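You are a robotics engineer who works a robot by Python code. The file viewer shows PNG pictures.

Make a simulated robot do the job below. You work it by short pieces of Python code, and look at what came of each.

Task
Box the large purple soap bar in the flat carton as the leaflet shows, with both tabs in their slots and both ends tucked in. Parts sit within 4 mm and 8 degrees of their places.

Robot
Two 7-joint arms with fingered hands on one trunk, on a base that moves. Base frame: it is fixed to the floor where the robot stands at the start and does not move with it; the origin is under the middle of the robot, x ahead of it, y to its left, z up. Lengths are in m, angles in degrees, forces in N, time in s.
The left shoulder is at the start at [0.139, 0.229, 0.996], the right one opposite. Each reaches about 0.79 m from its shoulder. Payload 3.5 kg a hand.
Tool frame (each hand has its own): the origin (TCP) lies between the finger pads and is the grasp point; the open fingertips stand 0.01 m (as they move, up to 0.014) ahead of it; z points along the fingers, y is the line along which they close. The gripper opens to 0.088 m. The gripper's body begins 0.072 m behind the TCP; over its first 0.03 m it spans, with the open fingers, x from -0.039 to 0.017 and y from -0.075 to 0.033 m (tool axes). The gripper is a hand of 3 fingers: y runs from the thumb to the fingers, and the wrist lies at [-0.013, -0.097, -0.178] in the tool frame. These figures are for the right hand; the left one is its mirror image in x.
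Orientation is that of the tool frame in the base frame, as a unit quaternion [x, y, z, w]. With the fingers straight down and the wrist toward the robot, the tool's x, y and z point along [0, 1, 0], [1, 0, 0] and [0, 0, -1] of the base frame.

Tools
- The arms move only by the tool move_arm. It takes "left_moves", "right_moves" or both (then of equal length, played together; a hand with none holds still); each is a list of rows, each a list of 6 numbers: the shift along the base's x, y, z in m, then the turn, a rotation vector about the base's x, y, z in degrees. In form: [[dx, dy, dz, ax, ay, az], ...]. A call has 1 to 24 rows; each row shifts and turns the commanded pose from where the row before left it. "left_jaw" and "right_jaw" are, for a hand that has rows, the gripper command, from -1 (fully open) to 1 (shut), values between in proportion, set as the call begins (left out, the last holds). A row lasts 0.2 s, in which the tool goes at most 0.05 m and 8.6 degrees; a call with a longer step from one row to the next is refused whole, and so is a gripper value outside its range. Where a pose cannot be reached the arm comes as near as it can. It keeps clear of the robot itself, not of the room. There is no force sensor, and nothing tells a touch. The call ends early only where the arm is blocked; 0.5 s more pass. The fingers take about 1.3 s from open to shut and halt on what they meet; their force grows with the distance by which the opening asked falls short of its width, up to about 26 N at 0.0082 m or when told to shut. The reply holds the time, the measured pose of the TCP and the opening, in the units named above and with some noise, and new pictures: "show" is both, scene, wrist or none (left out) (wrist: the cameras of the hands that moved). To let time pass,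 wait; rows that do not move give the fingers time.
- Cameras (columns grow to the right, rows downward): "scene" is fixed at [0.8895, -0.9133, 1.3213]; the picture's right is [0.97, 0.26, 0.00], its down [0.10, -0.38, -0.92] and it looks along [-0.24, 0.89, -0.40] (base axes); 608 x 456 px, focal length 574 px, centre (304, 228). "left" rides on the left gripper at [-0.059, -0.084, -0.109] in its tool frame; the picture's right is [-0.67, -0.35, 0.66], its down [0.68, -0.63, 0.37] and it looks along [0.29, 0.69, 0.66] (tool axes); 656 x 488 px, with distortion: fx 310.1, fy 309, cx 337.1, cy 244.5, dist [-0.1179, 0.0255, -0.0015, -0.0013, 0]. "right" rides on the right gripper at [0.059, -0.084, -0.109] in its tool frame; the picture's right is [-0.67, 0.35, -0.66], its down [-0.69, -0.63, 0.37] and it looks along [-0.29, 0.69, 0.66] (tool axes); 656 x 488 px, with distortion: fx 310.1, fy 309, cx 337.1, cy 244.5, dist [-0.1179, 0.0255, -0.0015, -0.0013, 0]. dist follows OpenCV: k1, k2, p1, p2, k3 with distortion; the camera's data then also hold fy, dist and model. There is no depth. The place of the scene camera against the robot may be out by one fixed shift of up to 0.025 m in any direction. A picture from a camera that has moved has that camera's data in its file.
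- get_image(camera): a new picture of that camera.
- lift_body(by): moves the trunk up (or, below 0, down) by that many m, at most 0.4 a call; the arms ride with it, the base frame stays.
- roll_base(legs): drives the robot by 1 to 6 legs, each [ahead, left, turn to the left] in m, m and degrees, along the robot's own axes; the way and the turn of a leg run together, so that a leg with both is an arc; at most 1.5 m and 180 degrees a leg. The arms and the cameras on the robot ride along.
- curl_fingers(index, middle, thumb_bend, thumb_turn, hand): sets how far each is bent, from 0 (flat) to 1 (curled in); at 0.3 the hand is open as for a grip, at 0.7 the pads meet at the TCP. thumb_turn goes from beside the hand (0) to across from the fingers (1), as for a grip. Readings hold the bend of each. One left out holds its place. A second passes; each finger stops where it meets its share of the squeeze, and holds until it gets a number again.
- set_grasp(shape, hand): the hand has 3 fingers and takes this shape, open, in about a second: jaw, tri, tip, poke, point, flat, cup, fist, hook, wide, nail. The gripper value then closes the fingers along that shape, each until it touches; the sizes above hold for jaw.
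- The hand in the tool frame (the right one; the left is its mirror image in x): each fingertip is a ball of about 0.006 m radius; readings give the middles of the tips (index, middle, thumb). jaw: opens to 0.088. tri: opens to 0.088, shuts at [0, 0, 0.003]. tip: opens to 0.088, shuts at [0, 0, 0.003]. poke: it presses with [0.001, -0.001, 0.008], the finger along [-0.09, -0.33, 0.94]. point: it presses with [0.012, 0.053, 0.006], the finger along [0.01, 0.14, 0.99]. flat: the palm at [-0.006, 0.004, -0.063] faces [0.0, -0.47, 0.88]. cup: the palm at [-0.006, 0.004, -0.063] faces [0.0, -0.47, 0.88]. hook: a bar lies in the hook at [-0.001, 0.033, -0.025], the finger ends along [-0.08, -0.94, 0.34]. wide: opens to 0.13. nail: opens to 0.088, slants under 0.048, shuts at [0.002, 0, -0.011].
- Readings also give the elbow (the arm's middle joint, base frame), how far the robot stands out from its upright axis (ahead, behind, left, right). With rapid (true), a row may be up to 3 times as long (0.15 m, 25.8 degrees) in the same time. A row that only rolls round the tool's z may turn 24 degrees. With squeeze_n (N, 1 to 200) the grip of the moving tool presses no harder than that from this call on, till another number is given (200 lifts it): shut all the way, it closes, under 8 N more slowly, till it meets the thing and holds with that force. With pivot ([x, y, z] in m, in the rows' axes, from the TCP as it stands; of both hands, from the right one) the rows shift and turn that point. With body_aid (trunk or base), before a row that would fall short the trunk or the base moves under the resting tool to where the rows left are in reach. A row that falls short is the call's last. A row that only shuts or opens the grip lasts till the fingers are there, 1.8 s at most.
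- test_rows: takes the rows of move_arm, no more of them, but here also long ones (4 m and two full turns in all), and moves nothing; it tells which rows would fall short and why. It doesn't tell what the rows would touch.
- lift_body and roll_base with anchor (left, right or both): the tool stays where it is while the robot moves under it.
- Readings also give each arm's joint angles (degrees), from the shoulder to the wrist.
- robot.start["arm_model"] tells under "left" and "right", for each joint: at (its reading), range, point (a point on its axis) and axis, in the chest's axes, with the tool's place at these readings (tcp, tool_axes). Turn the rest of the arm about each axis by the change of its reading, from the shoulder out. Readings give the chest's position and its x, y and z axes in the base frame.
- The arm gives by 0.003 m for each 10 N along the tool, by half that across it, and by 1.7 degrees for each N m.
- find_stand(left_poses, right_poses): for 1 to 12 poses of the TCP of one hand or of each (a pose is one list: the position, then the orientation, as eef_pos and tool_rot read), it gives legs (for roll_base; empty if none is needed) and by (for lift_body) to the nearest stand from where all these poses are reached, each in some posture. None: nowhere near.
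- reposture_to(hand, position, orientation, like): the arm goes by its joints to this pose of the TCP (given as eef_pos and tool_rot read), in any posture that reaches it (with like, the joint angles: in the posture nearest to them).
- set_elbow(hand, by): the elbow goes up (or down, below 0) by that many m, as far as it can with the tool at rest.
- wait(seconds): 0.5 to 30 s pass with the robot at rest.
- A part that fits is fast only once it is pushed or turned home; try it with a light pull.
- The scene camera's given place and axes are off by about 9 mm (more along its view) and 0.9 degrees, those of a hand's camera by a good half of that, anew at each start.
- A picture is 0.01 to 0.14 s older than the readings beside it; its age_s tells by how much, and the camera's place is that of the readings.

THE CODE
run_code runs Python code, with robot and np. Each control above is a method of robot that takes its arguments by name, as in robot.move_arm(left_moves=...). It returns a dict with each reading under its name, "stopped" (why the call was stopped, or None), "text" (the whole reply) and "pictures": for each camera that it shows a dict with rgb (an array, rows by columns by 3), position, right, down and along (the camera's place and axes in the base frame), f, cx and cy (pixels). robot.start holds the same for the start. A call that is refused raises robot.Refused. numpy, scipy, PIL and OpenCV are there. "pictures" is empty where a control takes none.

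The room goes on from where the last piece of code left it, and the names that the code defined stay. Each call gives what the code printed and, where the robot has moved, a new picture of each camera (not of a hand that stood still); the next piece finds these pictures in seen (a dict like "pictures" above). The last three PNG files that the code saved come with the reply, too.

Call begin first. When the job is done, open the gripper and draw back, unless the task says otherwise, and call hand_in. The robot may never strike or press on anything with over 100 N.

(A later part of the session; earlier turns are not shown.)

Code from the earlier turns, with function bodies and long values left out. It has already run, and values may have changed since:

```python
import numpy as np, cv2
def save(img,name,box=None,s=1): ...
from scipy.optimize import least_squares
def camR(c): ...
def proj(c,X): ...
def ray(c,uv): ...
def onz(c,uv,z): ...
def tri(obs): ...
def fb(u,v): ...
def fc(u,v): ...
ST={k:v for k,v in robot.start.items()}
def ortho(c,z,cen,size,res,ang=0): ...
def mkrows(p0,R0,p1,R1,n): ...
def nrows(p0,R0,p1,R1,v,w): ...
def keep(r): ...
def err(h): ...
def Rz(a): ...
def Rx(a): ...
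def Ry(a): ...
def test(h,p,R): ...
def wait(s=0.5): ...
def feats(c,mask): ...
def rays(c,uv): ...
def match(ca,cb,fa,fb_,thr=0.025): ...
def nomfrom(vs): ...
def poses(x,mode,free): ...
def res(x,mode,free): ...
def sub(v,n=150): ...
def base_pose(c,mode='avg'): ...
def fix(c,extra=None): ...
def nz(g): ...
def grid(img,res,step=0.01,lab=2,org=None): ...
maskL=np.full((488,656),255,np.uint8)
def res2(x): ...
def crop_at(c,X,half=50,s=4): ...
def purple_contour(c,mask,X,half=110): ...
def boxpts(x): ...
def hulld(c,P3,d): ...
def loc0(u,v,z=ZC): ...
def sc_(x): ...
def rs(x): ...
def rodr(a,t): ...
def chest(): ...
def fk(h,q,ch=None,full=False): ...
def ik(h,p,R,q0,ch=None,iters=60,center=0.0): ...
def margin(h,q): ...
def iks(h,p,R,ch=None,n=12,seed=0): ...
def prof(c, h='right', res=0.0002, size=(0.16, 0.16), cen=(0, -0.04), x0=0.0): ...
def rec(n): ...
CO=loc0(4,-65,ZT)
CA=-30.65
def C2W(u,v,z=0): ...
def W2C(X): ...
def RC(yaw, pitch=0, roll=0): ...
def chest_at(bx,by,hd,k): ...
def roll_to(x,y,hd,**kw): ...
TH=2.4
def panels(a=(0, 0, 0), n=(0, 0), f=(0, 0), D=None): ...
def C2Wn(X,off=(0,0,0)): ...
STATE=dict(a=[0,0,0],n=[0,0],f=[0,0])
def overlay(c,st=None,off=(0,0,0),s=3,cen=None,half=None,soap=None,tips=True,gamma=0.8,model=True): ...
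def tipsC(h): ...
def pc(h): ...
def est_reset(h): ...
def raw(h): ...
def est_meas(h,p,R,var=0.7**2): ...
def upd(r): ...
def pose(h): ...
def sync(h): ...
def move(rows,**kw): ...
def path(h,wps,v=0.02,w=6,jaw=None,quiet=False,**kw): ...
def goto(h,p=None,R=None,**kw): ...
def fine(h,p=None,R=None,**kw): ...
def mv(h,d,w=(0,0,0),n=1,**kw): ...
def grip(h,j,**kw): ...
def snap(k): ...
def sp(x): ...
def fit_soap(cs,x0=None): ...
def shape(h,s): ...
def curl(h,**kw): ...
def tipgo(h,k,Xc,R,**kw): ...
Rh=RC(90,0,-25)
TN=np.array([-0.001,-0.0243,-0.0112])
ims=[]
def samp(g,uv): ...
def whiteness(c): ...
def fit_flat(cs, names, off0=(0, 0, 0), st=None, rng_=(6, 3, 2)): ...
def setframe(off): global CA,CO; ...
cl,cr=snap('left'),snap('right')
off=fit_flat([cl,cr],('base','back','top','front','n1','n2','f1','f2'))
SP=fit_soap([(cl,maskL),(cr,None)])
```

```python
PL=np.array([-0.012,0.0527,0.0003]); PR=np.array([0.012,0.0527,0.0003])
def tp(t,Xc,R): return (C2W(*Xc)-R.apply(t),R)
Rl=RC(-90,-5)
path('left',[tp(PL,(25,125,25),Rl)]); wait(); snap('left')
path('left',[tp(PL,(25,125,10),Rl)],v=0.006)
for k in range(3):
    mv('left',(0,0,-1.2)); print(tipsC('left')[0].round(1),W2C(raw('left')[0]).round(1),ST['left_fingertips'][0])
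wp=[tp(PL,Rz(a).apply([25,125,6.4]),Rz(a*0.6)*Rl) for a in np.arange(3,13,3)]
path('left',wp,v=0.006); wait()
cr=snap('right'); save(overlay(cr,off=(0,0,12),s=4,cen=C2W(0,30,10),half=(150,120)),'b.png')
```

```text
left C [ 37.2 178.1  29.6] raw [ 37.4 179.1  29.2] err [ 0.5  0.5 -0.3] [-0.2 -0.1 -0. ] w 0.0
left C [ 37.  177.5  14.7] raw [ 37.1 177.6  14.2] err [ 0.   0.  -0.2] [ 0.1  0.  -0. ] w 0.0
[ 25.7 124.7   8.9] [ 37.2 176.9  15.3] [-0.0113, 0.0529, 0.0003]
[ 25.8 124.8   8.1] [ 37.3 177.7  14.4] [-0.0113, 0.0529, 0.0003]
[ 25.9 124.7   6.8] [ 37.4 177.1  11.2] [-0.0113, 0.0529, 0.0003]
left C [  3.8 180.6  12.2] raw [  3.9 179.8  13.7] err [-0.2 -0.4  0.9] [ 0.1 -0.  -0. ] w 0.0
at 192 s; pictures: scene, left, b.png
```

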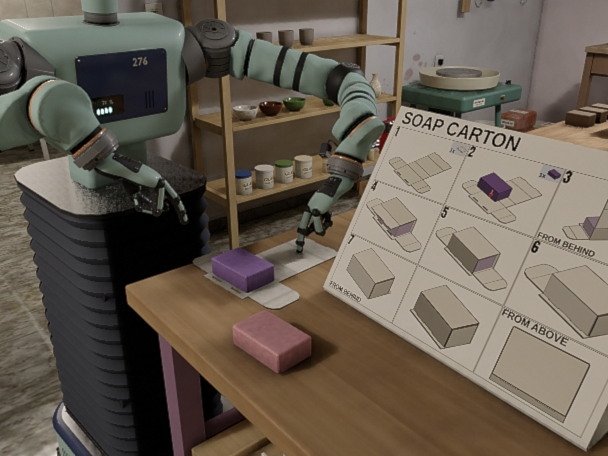

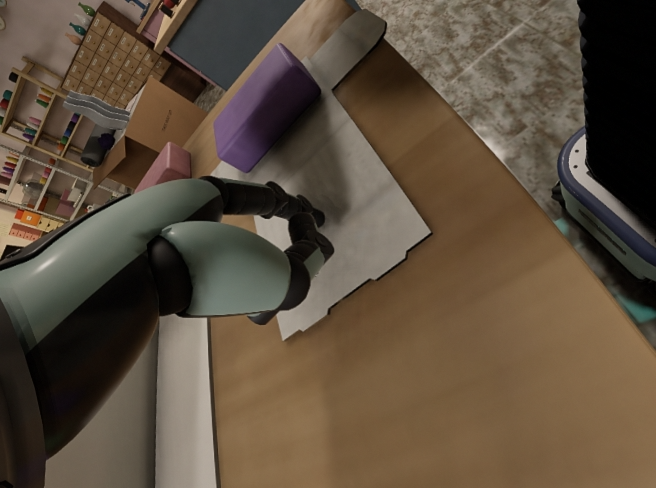

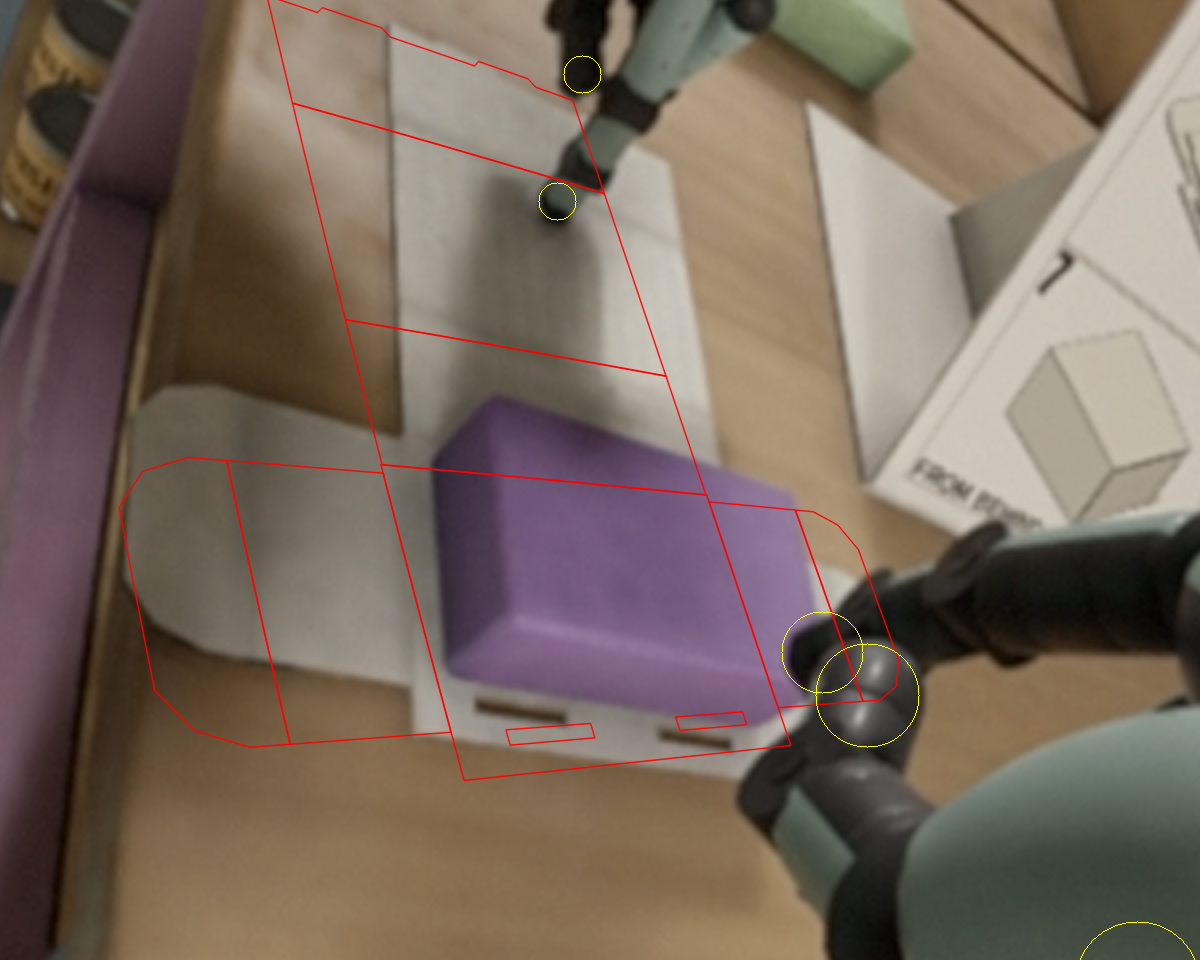

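```python
mv('left',(0,0,15),n=2)
Rl=RC(-80,-3)
path('left',[tp(PL,(61,130,22),Rl)],v=0.015); wait(); snap('left')
path('left',[tp(PL,(61,130,8),Rl)],v=0.006); wait(); snap('left')
path('left',[tp(PL,(61,130,6.6),Rl)],v=0.006)
wp=[tp(PL,Rz(a).apply([55,130,6.6]),Rz(a*0.6)*Rl) for a in np.arange(0,10,3)]
path('left',wp,v=0.005); wait()
cr=snap('right'); save(overlay(cr,off=(0,0,9),s=4,cen=C2W(0,30,10),half=(150,120)),'b.png')
```

```text
left C [ 63.9 184.3  24.6] raw [ 64.2 184.8  24.2] err [ 0.4  0.3 -0.4] [ 0. -0. -0.] w 0.0
left C [ 63.7 183.7  11. ] raw [ 63.7 183.4  10.9] err [-0.1 -0.1 -0. ] [-0.  0. -0.] w 0.0
left C [ 63.9 183.7   9.6] raw [ 64.9 182.8   9.3] err [ 0.1 -0.3 -0.1] [ 0. -0. -0.] w 0.0
left C [ 30.7 190.6   9.9] raw [ 29.1 190.1  10.5] err [-0.9  0.2  0.3] [-0. -0.  0.] w 0.0
at 200 s; pictures: scene, left, b.png
```

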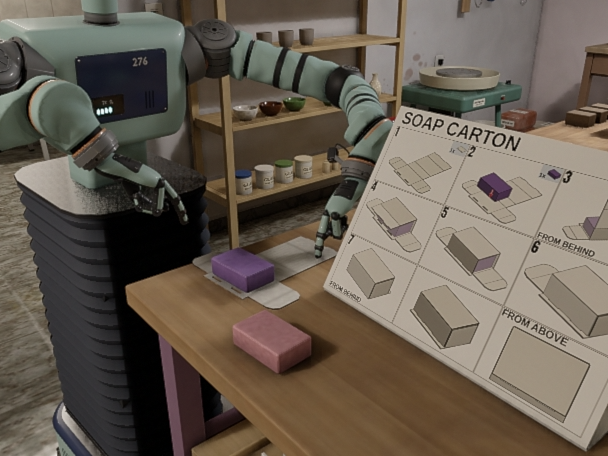

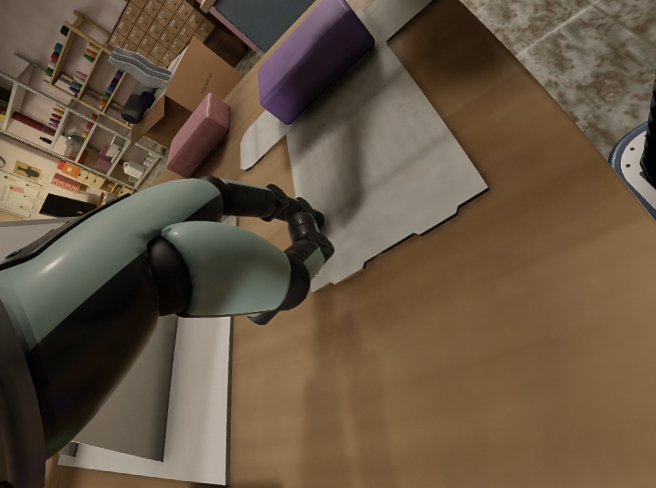

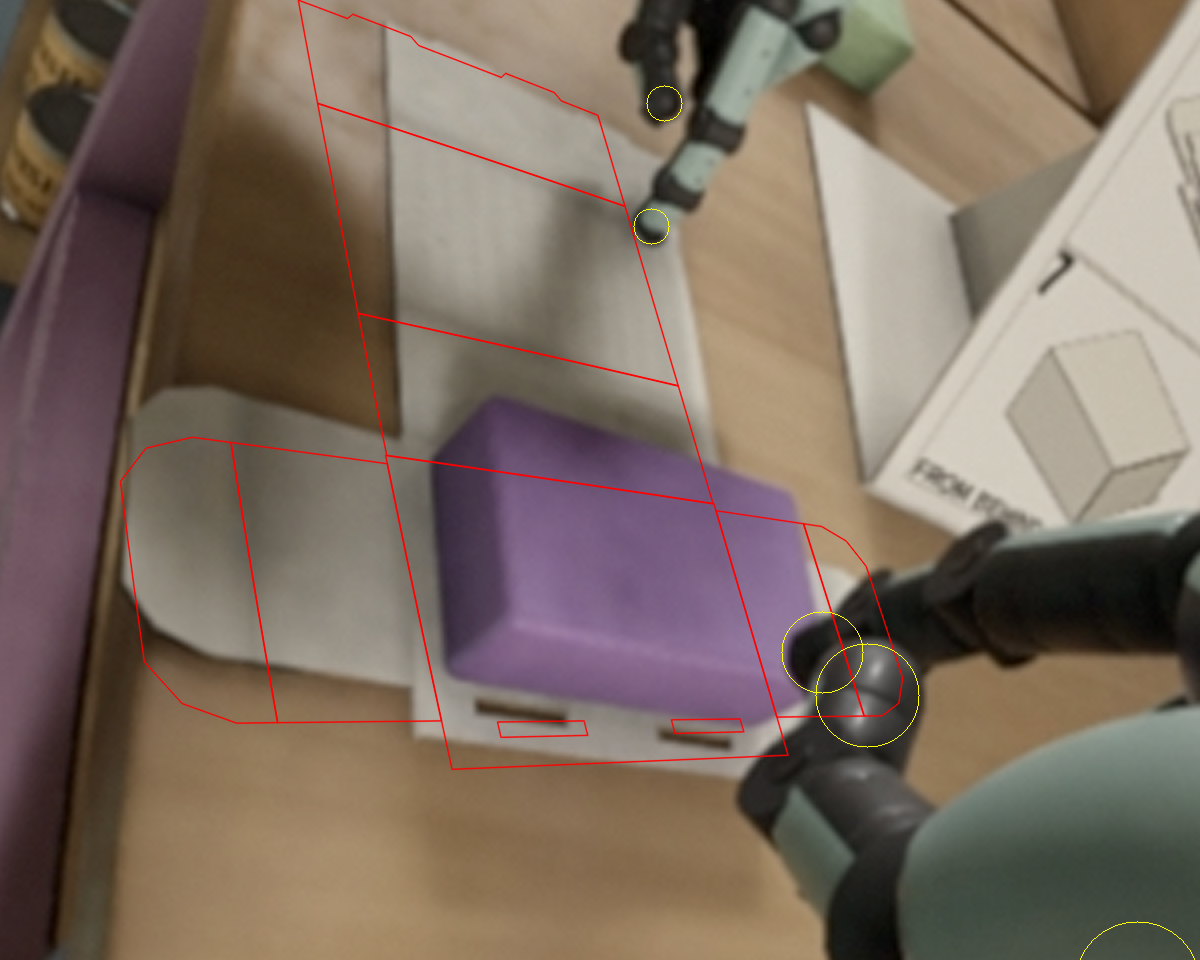

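```python
mv('left',(0,0,30),n=3)
goto('left',C2W(25,140,50),RC(-25,-6))
shape('left','nail'); grip('left',0.2); wait(); print(ST['left_fingertips'],ST['left_joint angles'])
IN=np.array([-0.001,0.0238,-0.0112])
Rl=RC(-25,-6)
path('left',[tp(IN,(61,130,20),Rl)],v=0.015); wait(); snap('left')
path('left',[tp(IN,(61,130,8.0),Rl)],v=0.004); wait(); 
print(tipsC('left').round(1))
wp=[tp(IN,Rz(a).apply([54,130,8.0]),Rl) for a in np.arange(0,10,3)]
path('left',wp,v=0.005); wait()
cr=snap('right'); save(overlay(cr,off=(0,0,9),s=4,cen=C2W(0,30,10),half=(150,120)),'b.png')
```

```text
left C [ 24.9 139.1  51. ] raw [ 24.9 138.9  51.3] err [-0.5 -0.7  1. ] [-0.3 -0.   0.2] w 0.0
[[-0.0013, 0.0229, -0.0102], [0.0074, -0.0024, -0.0386], [-0.0013, -0.0254, -0.0112]] [77.5, 52.3, -71.0, 103.9, 80.1, -73.5, 68.7]
left C [ 39.7 140.2  10.6] raw [ 40.5 139.1   9.9] err [ 0.1 -1.5 -0.7] [-0.1  0.  -0. ] w 0.0358
left C [ 38.8 141.4  -0.4] raw [ 38.4 141.5   0.2] err [-0.1  0.1  0.2] [ 0.2  0.  -0. ] w 0.0358
[[ 60.8 129.6   6.9]
 [ 43.5 147.4  38.2]
 [ 16.4 150.4  13.5]]
left C [ 11.1 148.7  -0.7] raw [ 11.6 149.6  -0.8] err [ 0.4  0.2 -0. ] [-0.  0. -0.] w 0.0361
at 212 s; pictures: scene, left, b.png
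```

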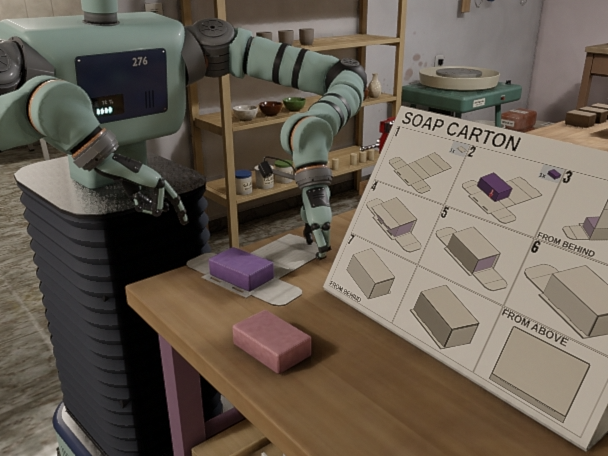

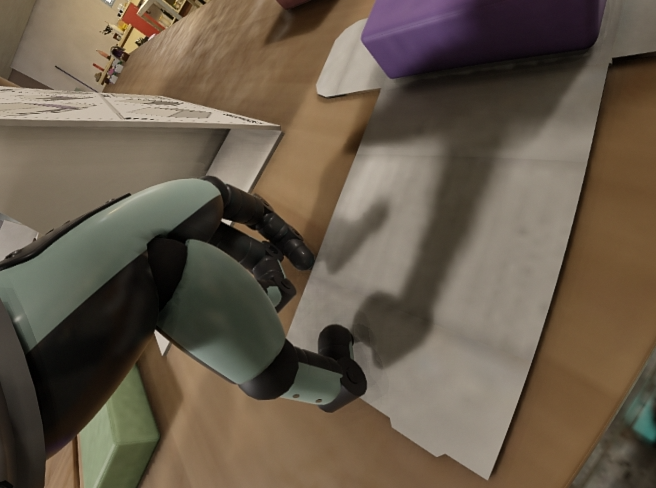

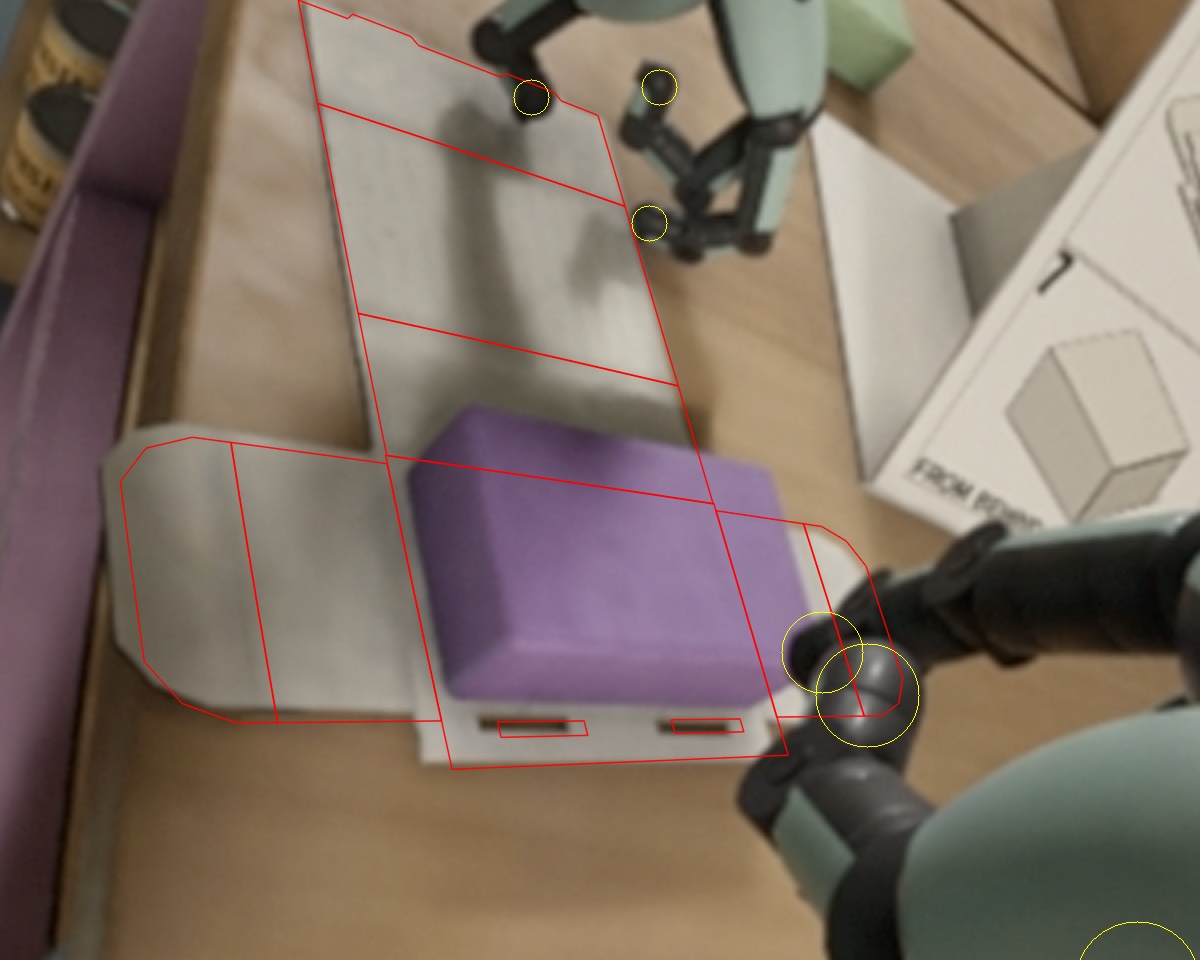

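```python
x0=Rz(9).apply([54,130,8.0]); cen=np.array([0,-15,0])
wp=[tp(IN,cen+Rz(a).apply(x0-cen),Rz(a*0.6)*Rl) for a in np.arange(3,23,3)]
path('left',wp,v=0.005); wait()
mv('left',(4,2,0)); mv('left',(0,0,40),n=3); wait()
cl,cr=snap('left'),snap('right')
FL=('base','back','top','front','n1','n2','f1','f2')
off=fit_flat([cl,cr],FL,off0=(-10,0,28),rng_=(14,10,6,3,2))
save(overlay(cr,off=off,s=3,cen=C2W(0,30,10),half=(190,170)),'b.png');save(overlay(cl,off=off,s=2),'a.png')
```

```text
left C [-48.  144.8  -1. ] raw [-48.3 144.7  -1.2] err [-0.4  0.1 -0.3] [ 0.1 -0.   0.1] w 0.0361
carton off [-14.06  -5.11  26.75] n 471 res 0.33
at 217 s; pictures: scene, left, b.png, a.png
```

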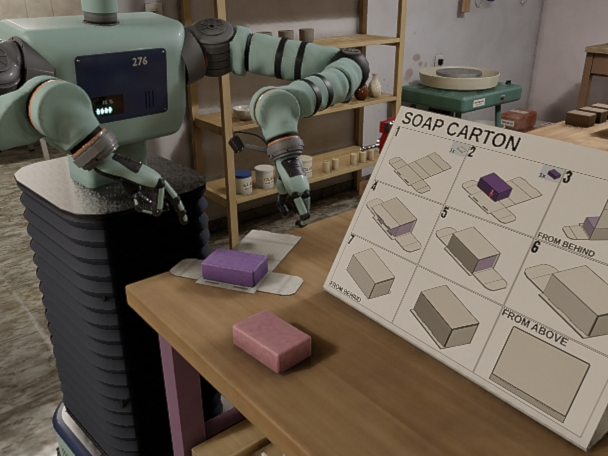

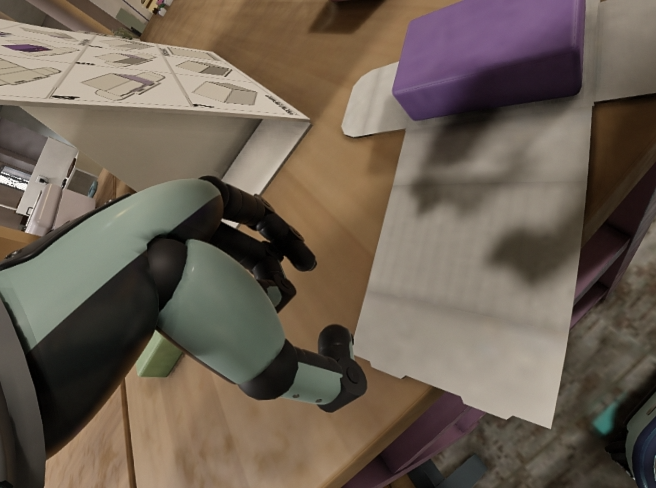

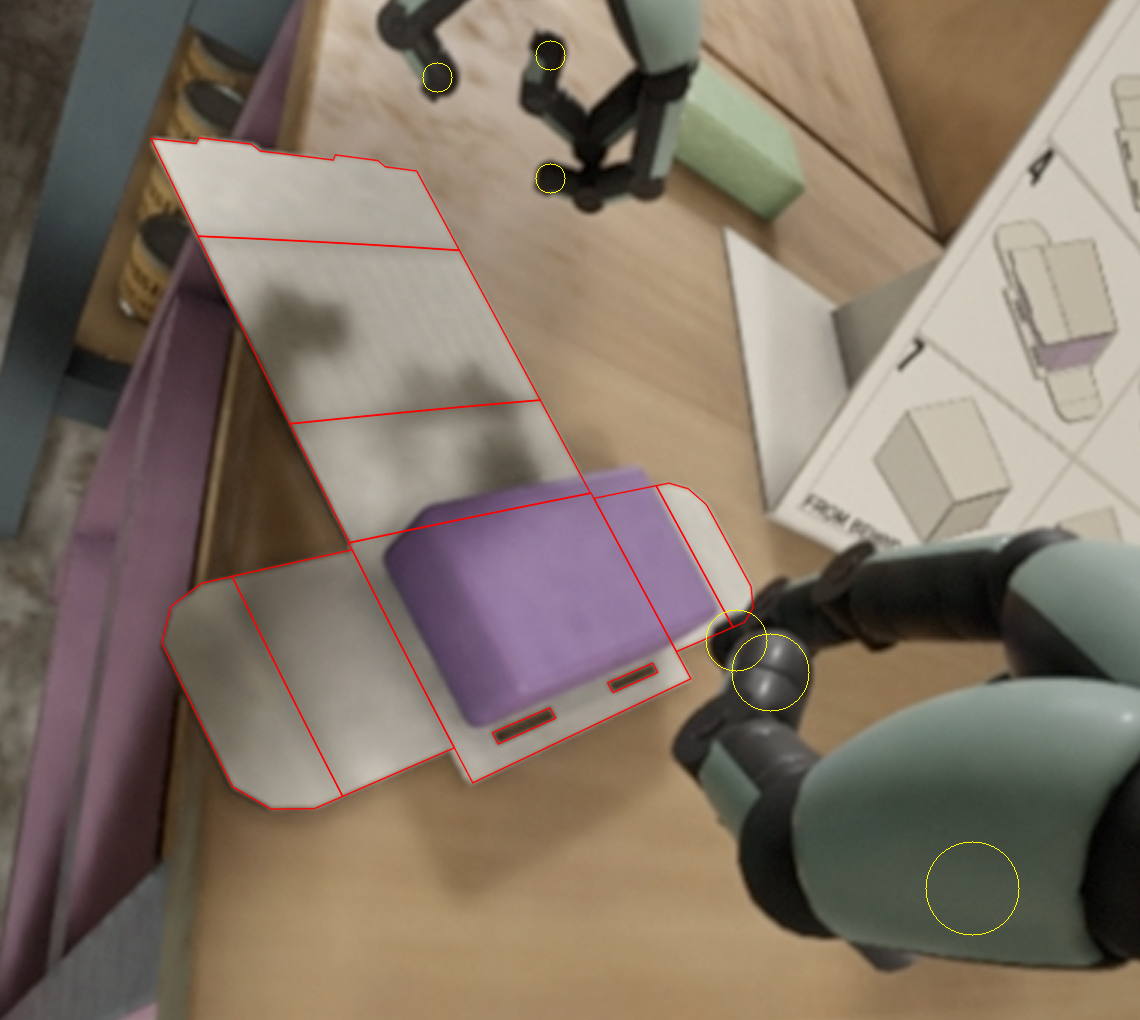

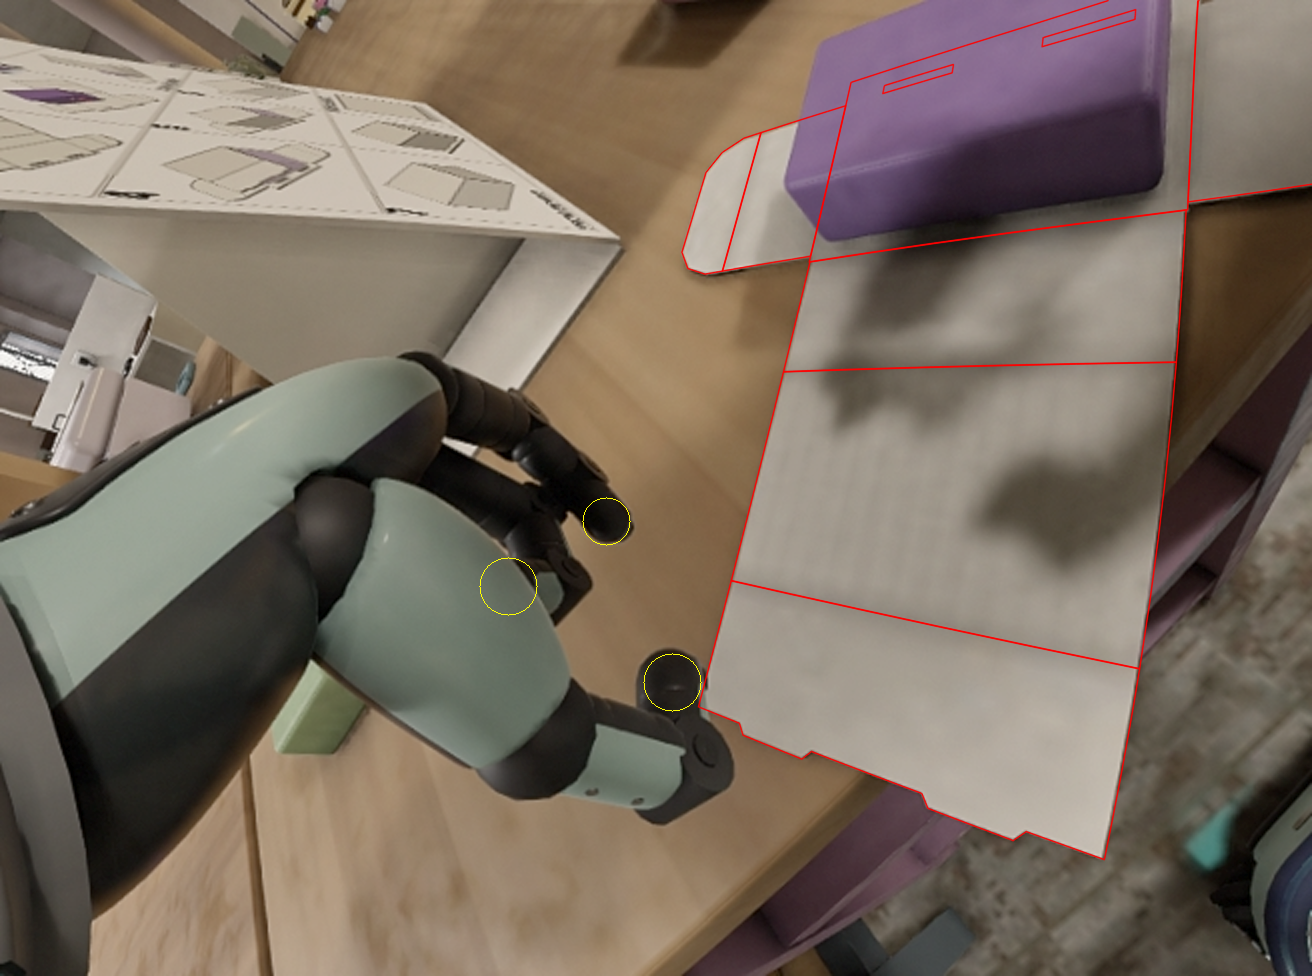

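```python
setframe(off); print(CO,CA); SP=fit_soap([(cl,maskL),(cr,None)])
Rr_=RC(50,15)
print(test('right',*tp(PR,(0,-8,60),Rr_)))
path('right',[tp(PR,(0,-8,60),Rr_)]); wait(); snap('right')
path('right',[tp(PR,(0,-8,41),Rr_)],v=0.008)
for k in range(4):
    mv('right',(0,0,-1.2)); print(tipsC('right')[0].round(1),W2C(raw('right')[0]).round(1),ST['right_fingertips'][0])
Rl=RC(-90,12)
print(test('left',*tp(TN,(-28,195,40),Rl)))
path('left',[tp(TN,(-28,195,50),Rl)])
curl('left',index=1.0,middle=1.0); wait(1.0); print(ST['left_fingertips'],ST['left_bend'],ST['left_joint angles'])
cl,cr=snap('left'),snap('right')
save(overlay(cr,s=2,soap=SP),'b.png');save(overlay(cl,s=2,soap=SP),'a.png')
```

```text
[ 0.5696 -0.157   0.86  ] -4.80343356093028
soap [-0.3 -0.   0.7] 0.71 [326, 227]
every row is in reach
right fingertips at the last pose, as now bent (base frame): [[0.569, -0.164, 0.92], [0.535, -0.228, 0.952], [0.545, -0.185, 0.935]]
right C [-23.9 -55.2  47.4] raw [-24.  -55.3  47.6] err [-0.4 -0.4  0.7] [ 0.2 -0.1 -0. ] w 0.0
right C [-23.3 -55.1  27.7] raw [-22.7 -55.6  27.7] err [ 0.3 -0.3  0. ] [-0.2  0.1 -0. ] w 0.0
[ 0.6 -7.6 40. ] [-22.9 -54.4  26.9] [0.0122, 0.0532, 0.0001]
[ 0.6 -7.2 38.2] [-23.1 -53.2  23.5] [0.0122, 0.0532, 0.0001]
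[ 0.9 -6.8 38.1] [-23.3 -54.4  23.7] [0.0122, 0.0539, -0.0008]
[ 1.6 -7.6 37. ] [-23.  -54.3  23.3] [0.0111, 0.0537, -0.0008]
every row is in reach
left fingertips at the last pose, as now bent (base frame): [[0.554, -0.007, 0.908], [0.565, 0.024, 0.931], [0.558, 0.04, 0.899]]
left C [-27.1 169.2  43.4] raw [-27.1 169.2  43.2] err [-0.1  0.3 -0.7] [0.1 0.2 0. ] w 0.0352
[[-0.0047, -0.0063, -0.0334], [0.0084, -0.0062, -0.0475], [-0.0013, -0.0254, -0.0112]] [0.89, 1.0, 0.42, 1.0] [63.1, 71.3, -72.2, 132.1, 64.5, -36.1, 32.1]
at 228 s; pictures: scene, right, left, b.png, a.png
```

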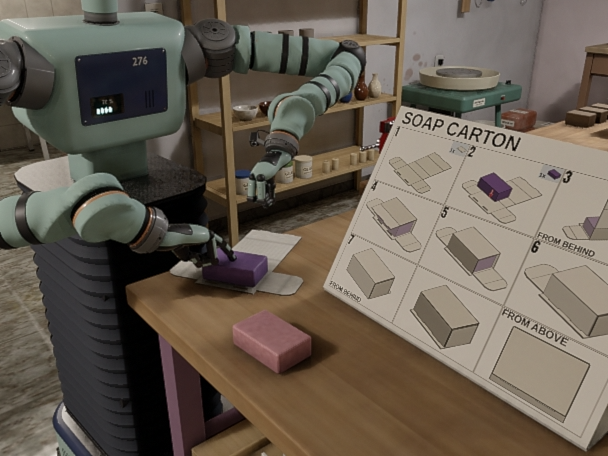

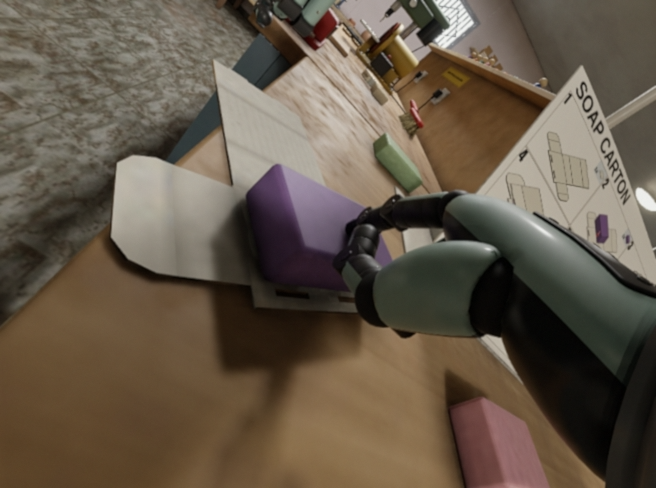

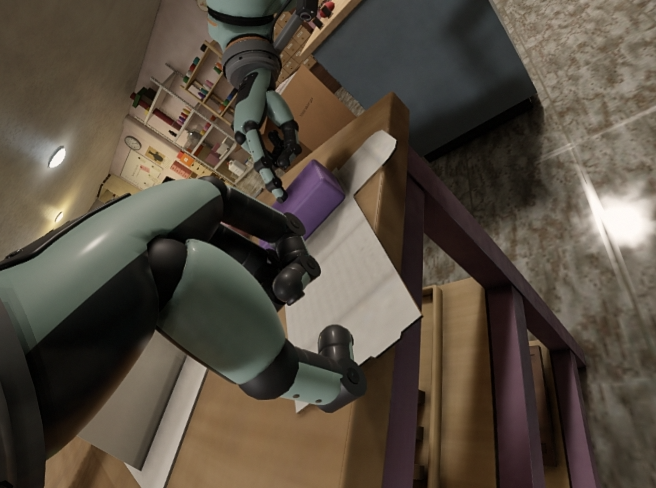

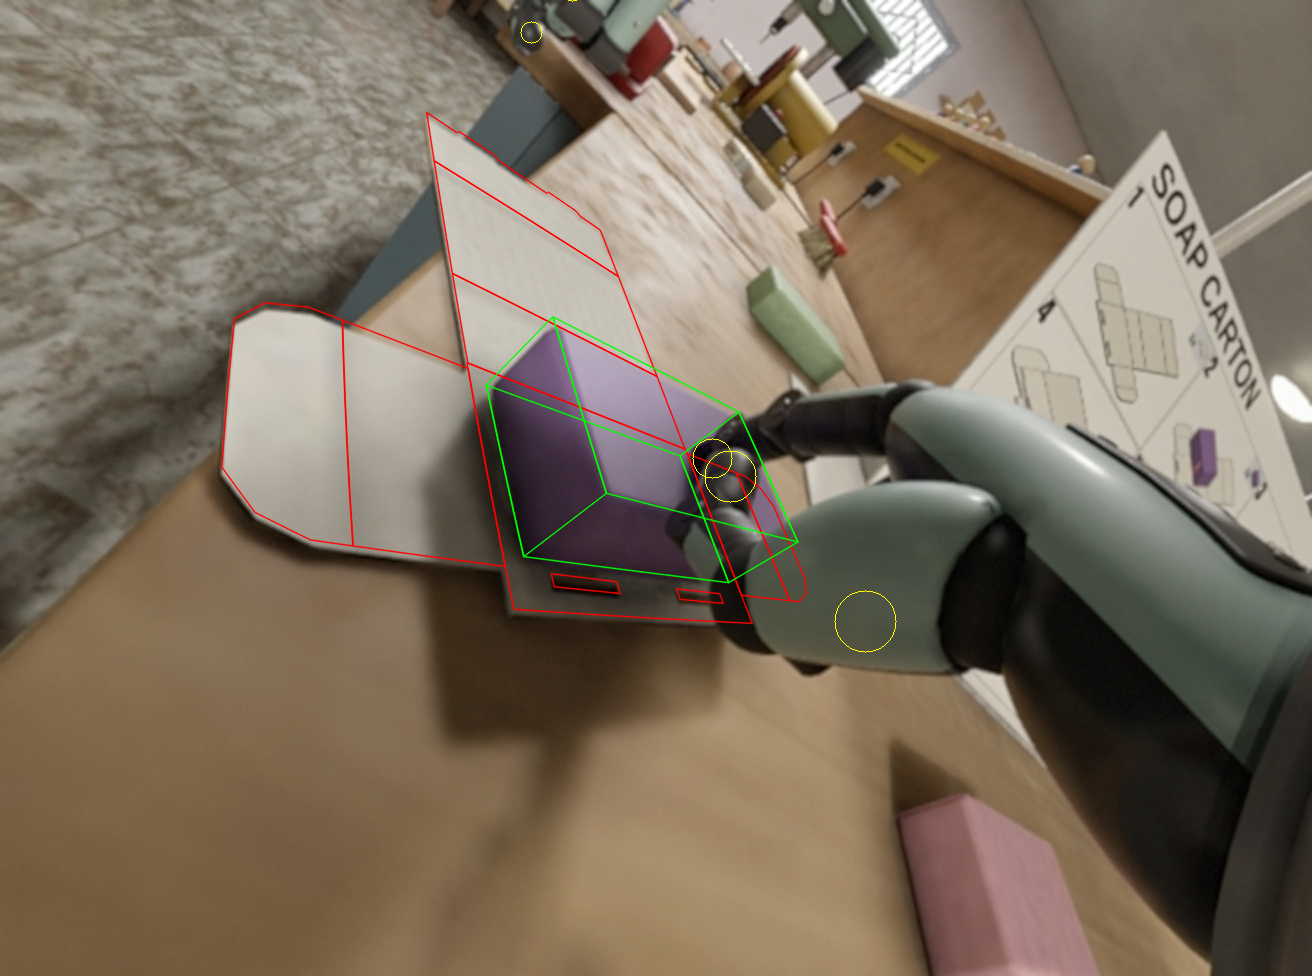

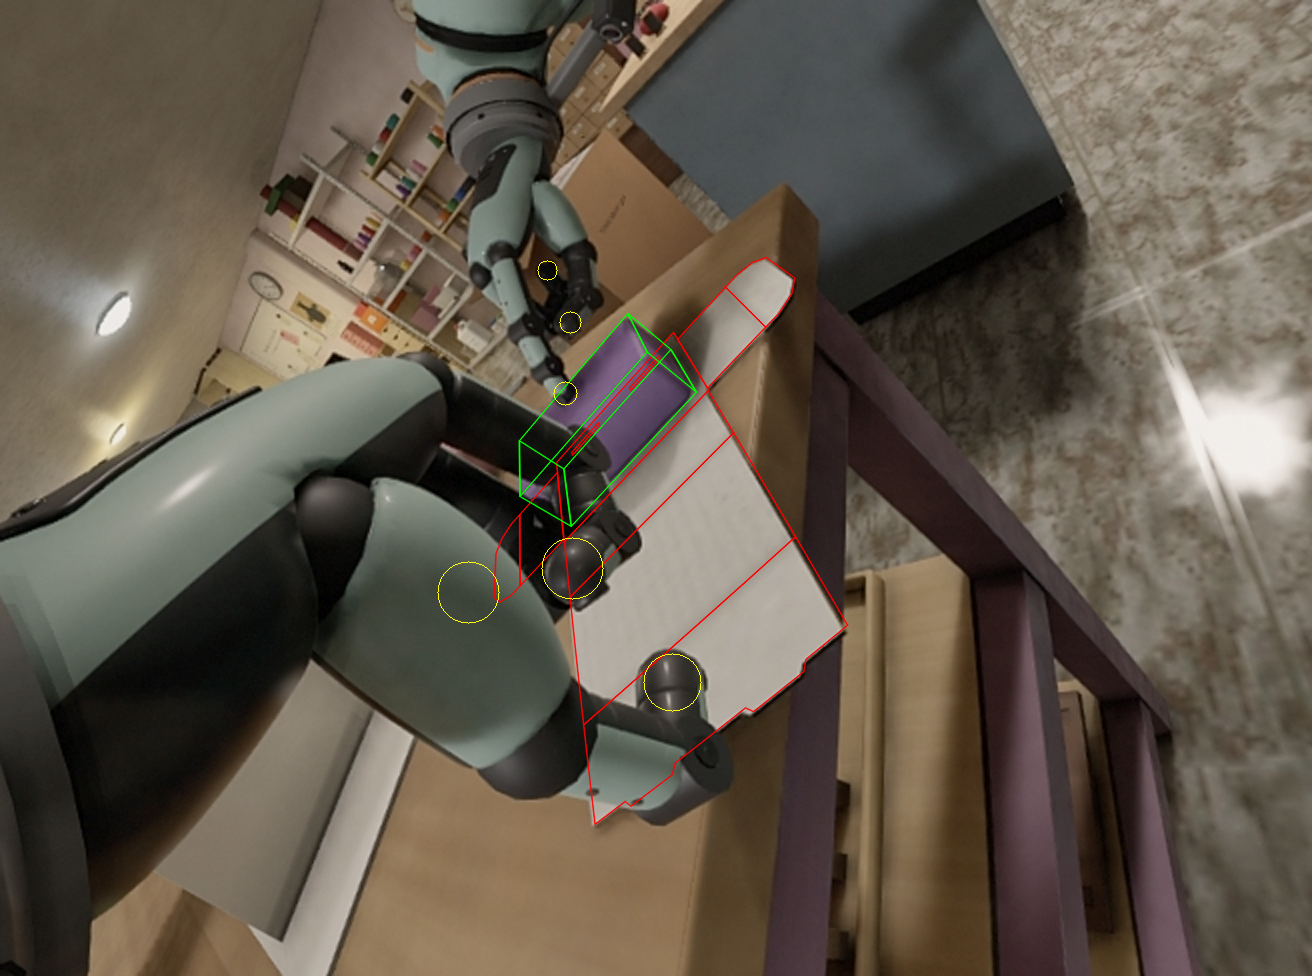

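```python
mv('right',(0,0,-0.8))
Rl=RC(-90,20); TN=np.array([-0.0012,-0.025,-0.0112])
print(ST['left_bend'],ST['left_fingertips'])
path('left',[tp(TN,(-30,192,20),Rl),tp(TN,(-30,192,-8),Rl)],v=0.01)
path('left',[tp(TN,(-30,168,-8),Rl)],v=0.008); wait()
cl=snap('left'); a=overlay(cl,s=2)
def arc(a,r=134.5,u=-30,o=7.2):
    t=np.radians(a); return (u,33.5+r*np.cos(t)+o*np.sin(t),TH/2+r*np.sin(t)-o*np.cos(t))
path('left',[tp(TN,arc(a_),Rl) for a_ in(0,4,8,12,16,20,25)],v=0.008); wait()
cl,cr=snap('left'),snap('right'); st=dict(STATE,a=[25,0,0])
save(np.vstack([a[200:],overlay(cl,st,s=2)[200:]]),'a.png');save(overlay(cr,st,s=2),'b.png')
```

```text
[0.96, 1.0, 0.42, 1.0] [[-0.004, -0.0091, -0.0439], [0.0084, -0.0062, -0.0475], [-0.0013, -0.0254, -0.0112]]
left C [-28.5 164.8 -10. ] raw [-28.2 164.8 -10.1] err [ 0.3  0.  -0.1] [-0.1 -0.1 -0. ] w 0.0267
left C [-28.6 140.5  -9.7] raw [-28.2 140.3  -9.4] err [ 0.2 -0.2  0.2] [-0.  -0.1 -0. ] w 0.0267
left C [-28.9 130.7  49.4] raw [-29.  130.1  49.2] err [-0.1 -0.4 -0.2] [0.1 0.  0.1] w 0.0268
at 236 s; pictures: scene, right, left, a.png, b.png
```

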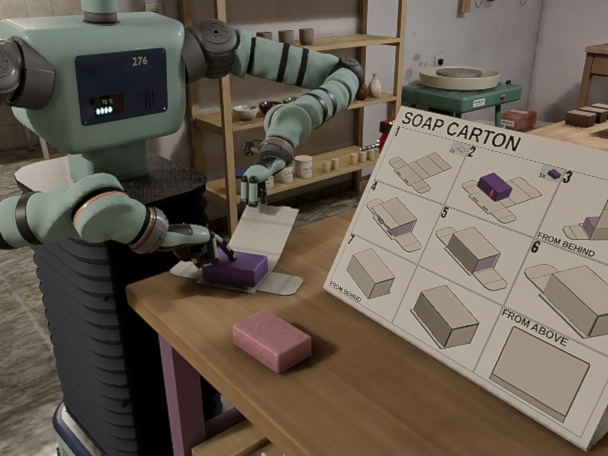

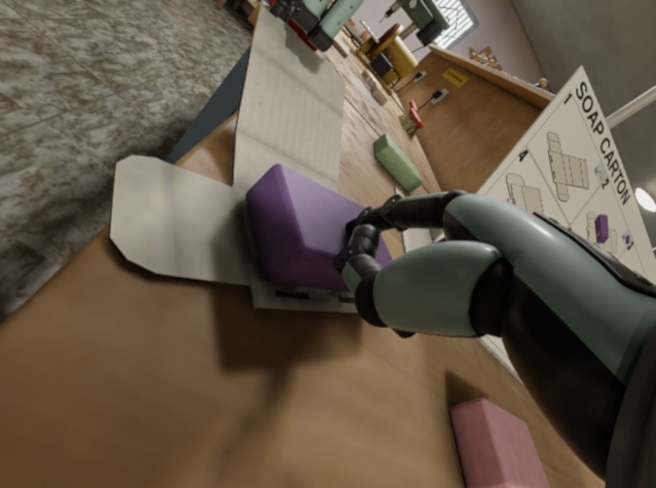

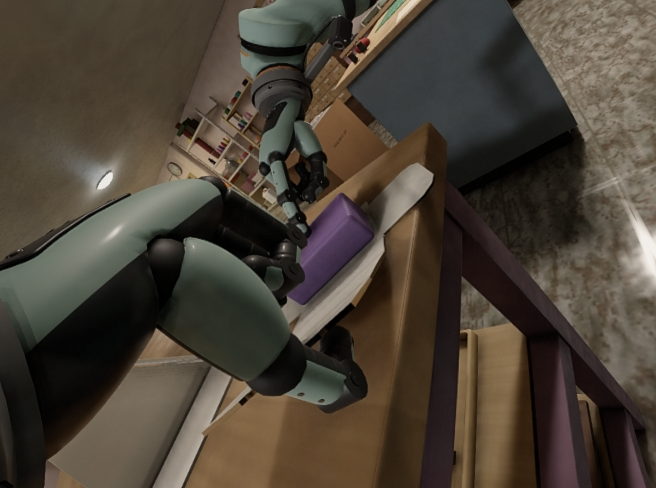

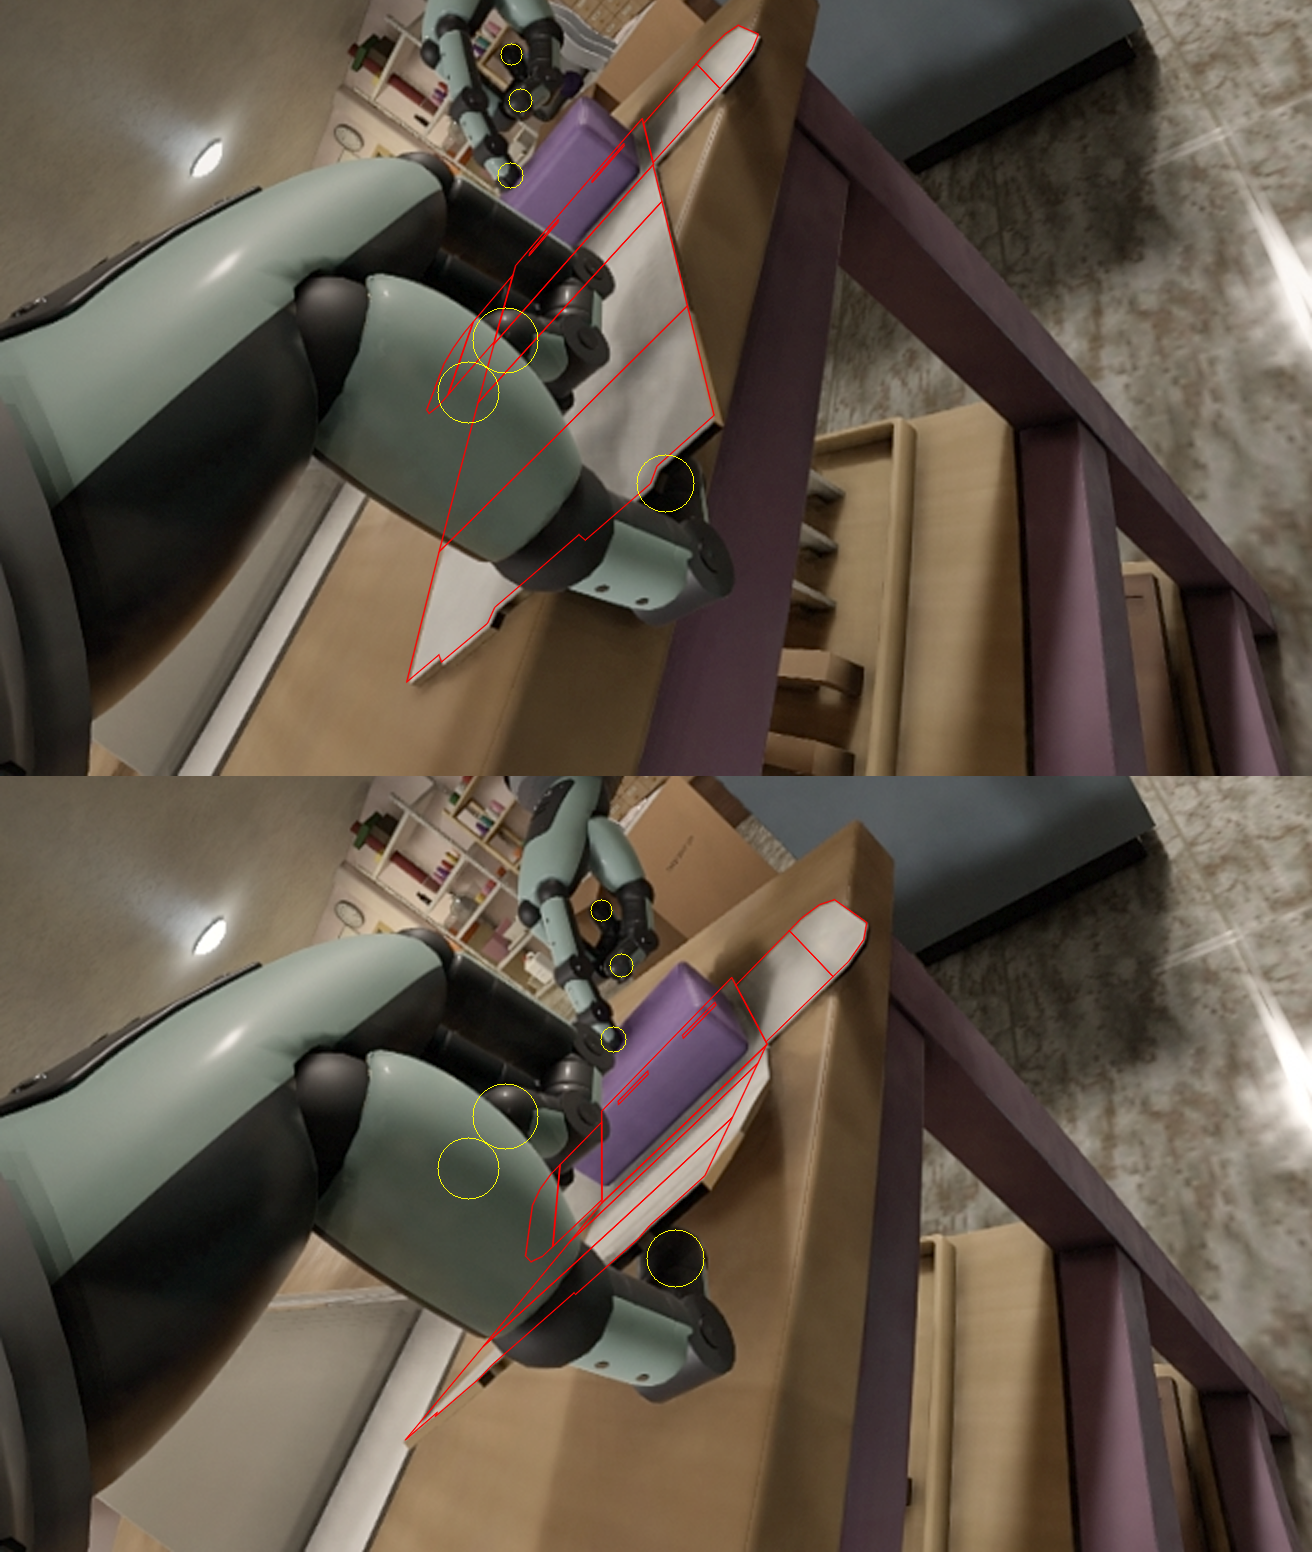

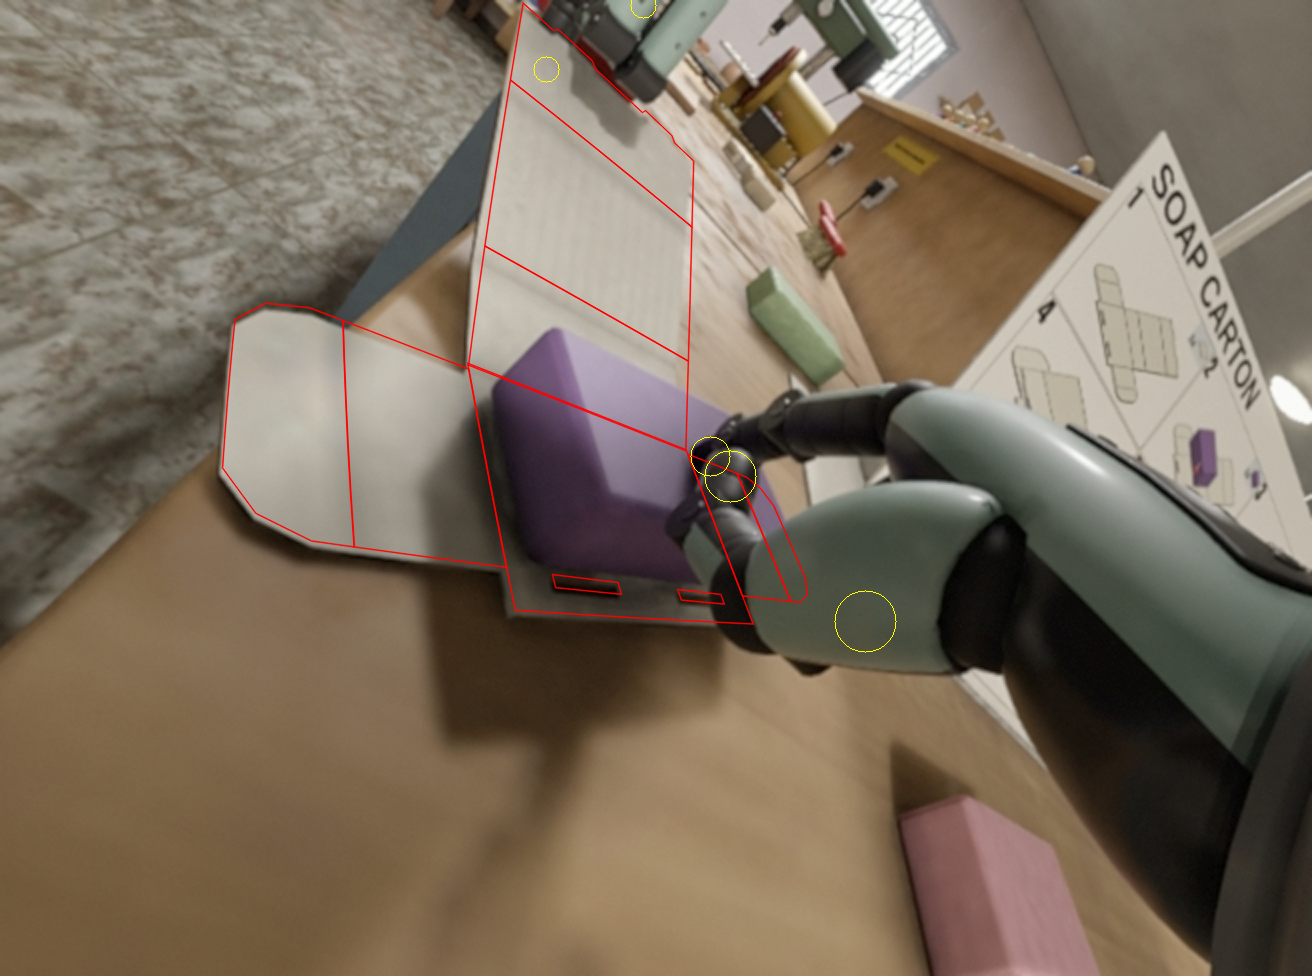

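```python
wp=[tp(TN,arc(a_,r=133-(a_-25)*0.11,u=-30+(a_-25)*0.55),RC(-90,20-(a_-25)*0.2)) for a_ in range(30,71,5)]
path('left',wp,v=0.012); wait()
cl,cr,cs=snap('left'),snap('right'),snap('scene'); st=dict(STATE,a=[60,12,4])
a=overlay(cl,st,s=2); b=overlay(cs,st,s=4,cen=C2W(0,40,60),half=(100,100))
print(ST['left_fingertips'],ST['left_joint angles'])
wp=[tp(TN,arc(a_,r=128,u=-5),RC(-90,11)) for a_ in range(65,39,-5)]
path('left',wp,v=0.012); wait(1.0)
cl,cr,cs=snap('left'),snap('right'),snap('scene'); st=dict(STATE,a=[45,0,0])
save(np.vstack([a[100:],overlay(cl,st,s=2)[100:]]),'a.png');save(np.hstack([b,overlay(cs,st,s=4,cen=C2W(0,40,60),half=(100,100))]),'b.png')
```

```text
left C [ -3.7  56.8 112.9] raw [ -3.6  56.5 112.9] err [ 0.3 -0.6  0. ] [ 0.1  0.1 -0. ] w 0.0268
[[-0.0042, -0.0047, -0.0479], [0.0084, -0.0062, -0.0475], [-0.0015, -0.0255, -0.0104]] [82.4, 54.4, -73.0, 115.6, 81.4, -45.8, 34.5]
left C [ -3.8 110.2  71.9] raw [ -3.9 110.9  72.1] err [0.  0.7 0.2] [-0.1  0.2 -0.1] w 0.027
at 242 s; pictures: scene, left, a.png, b.png
```

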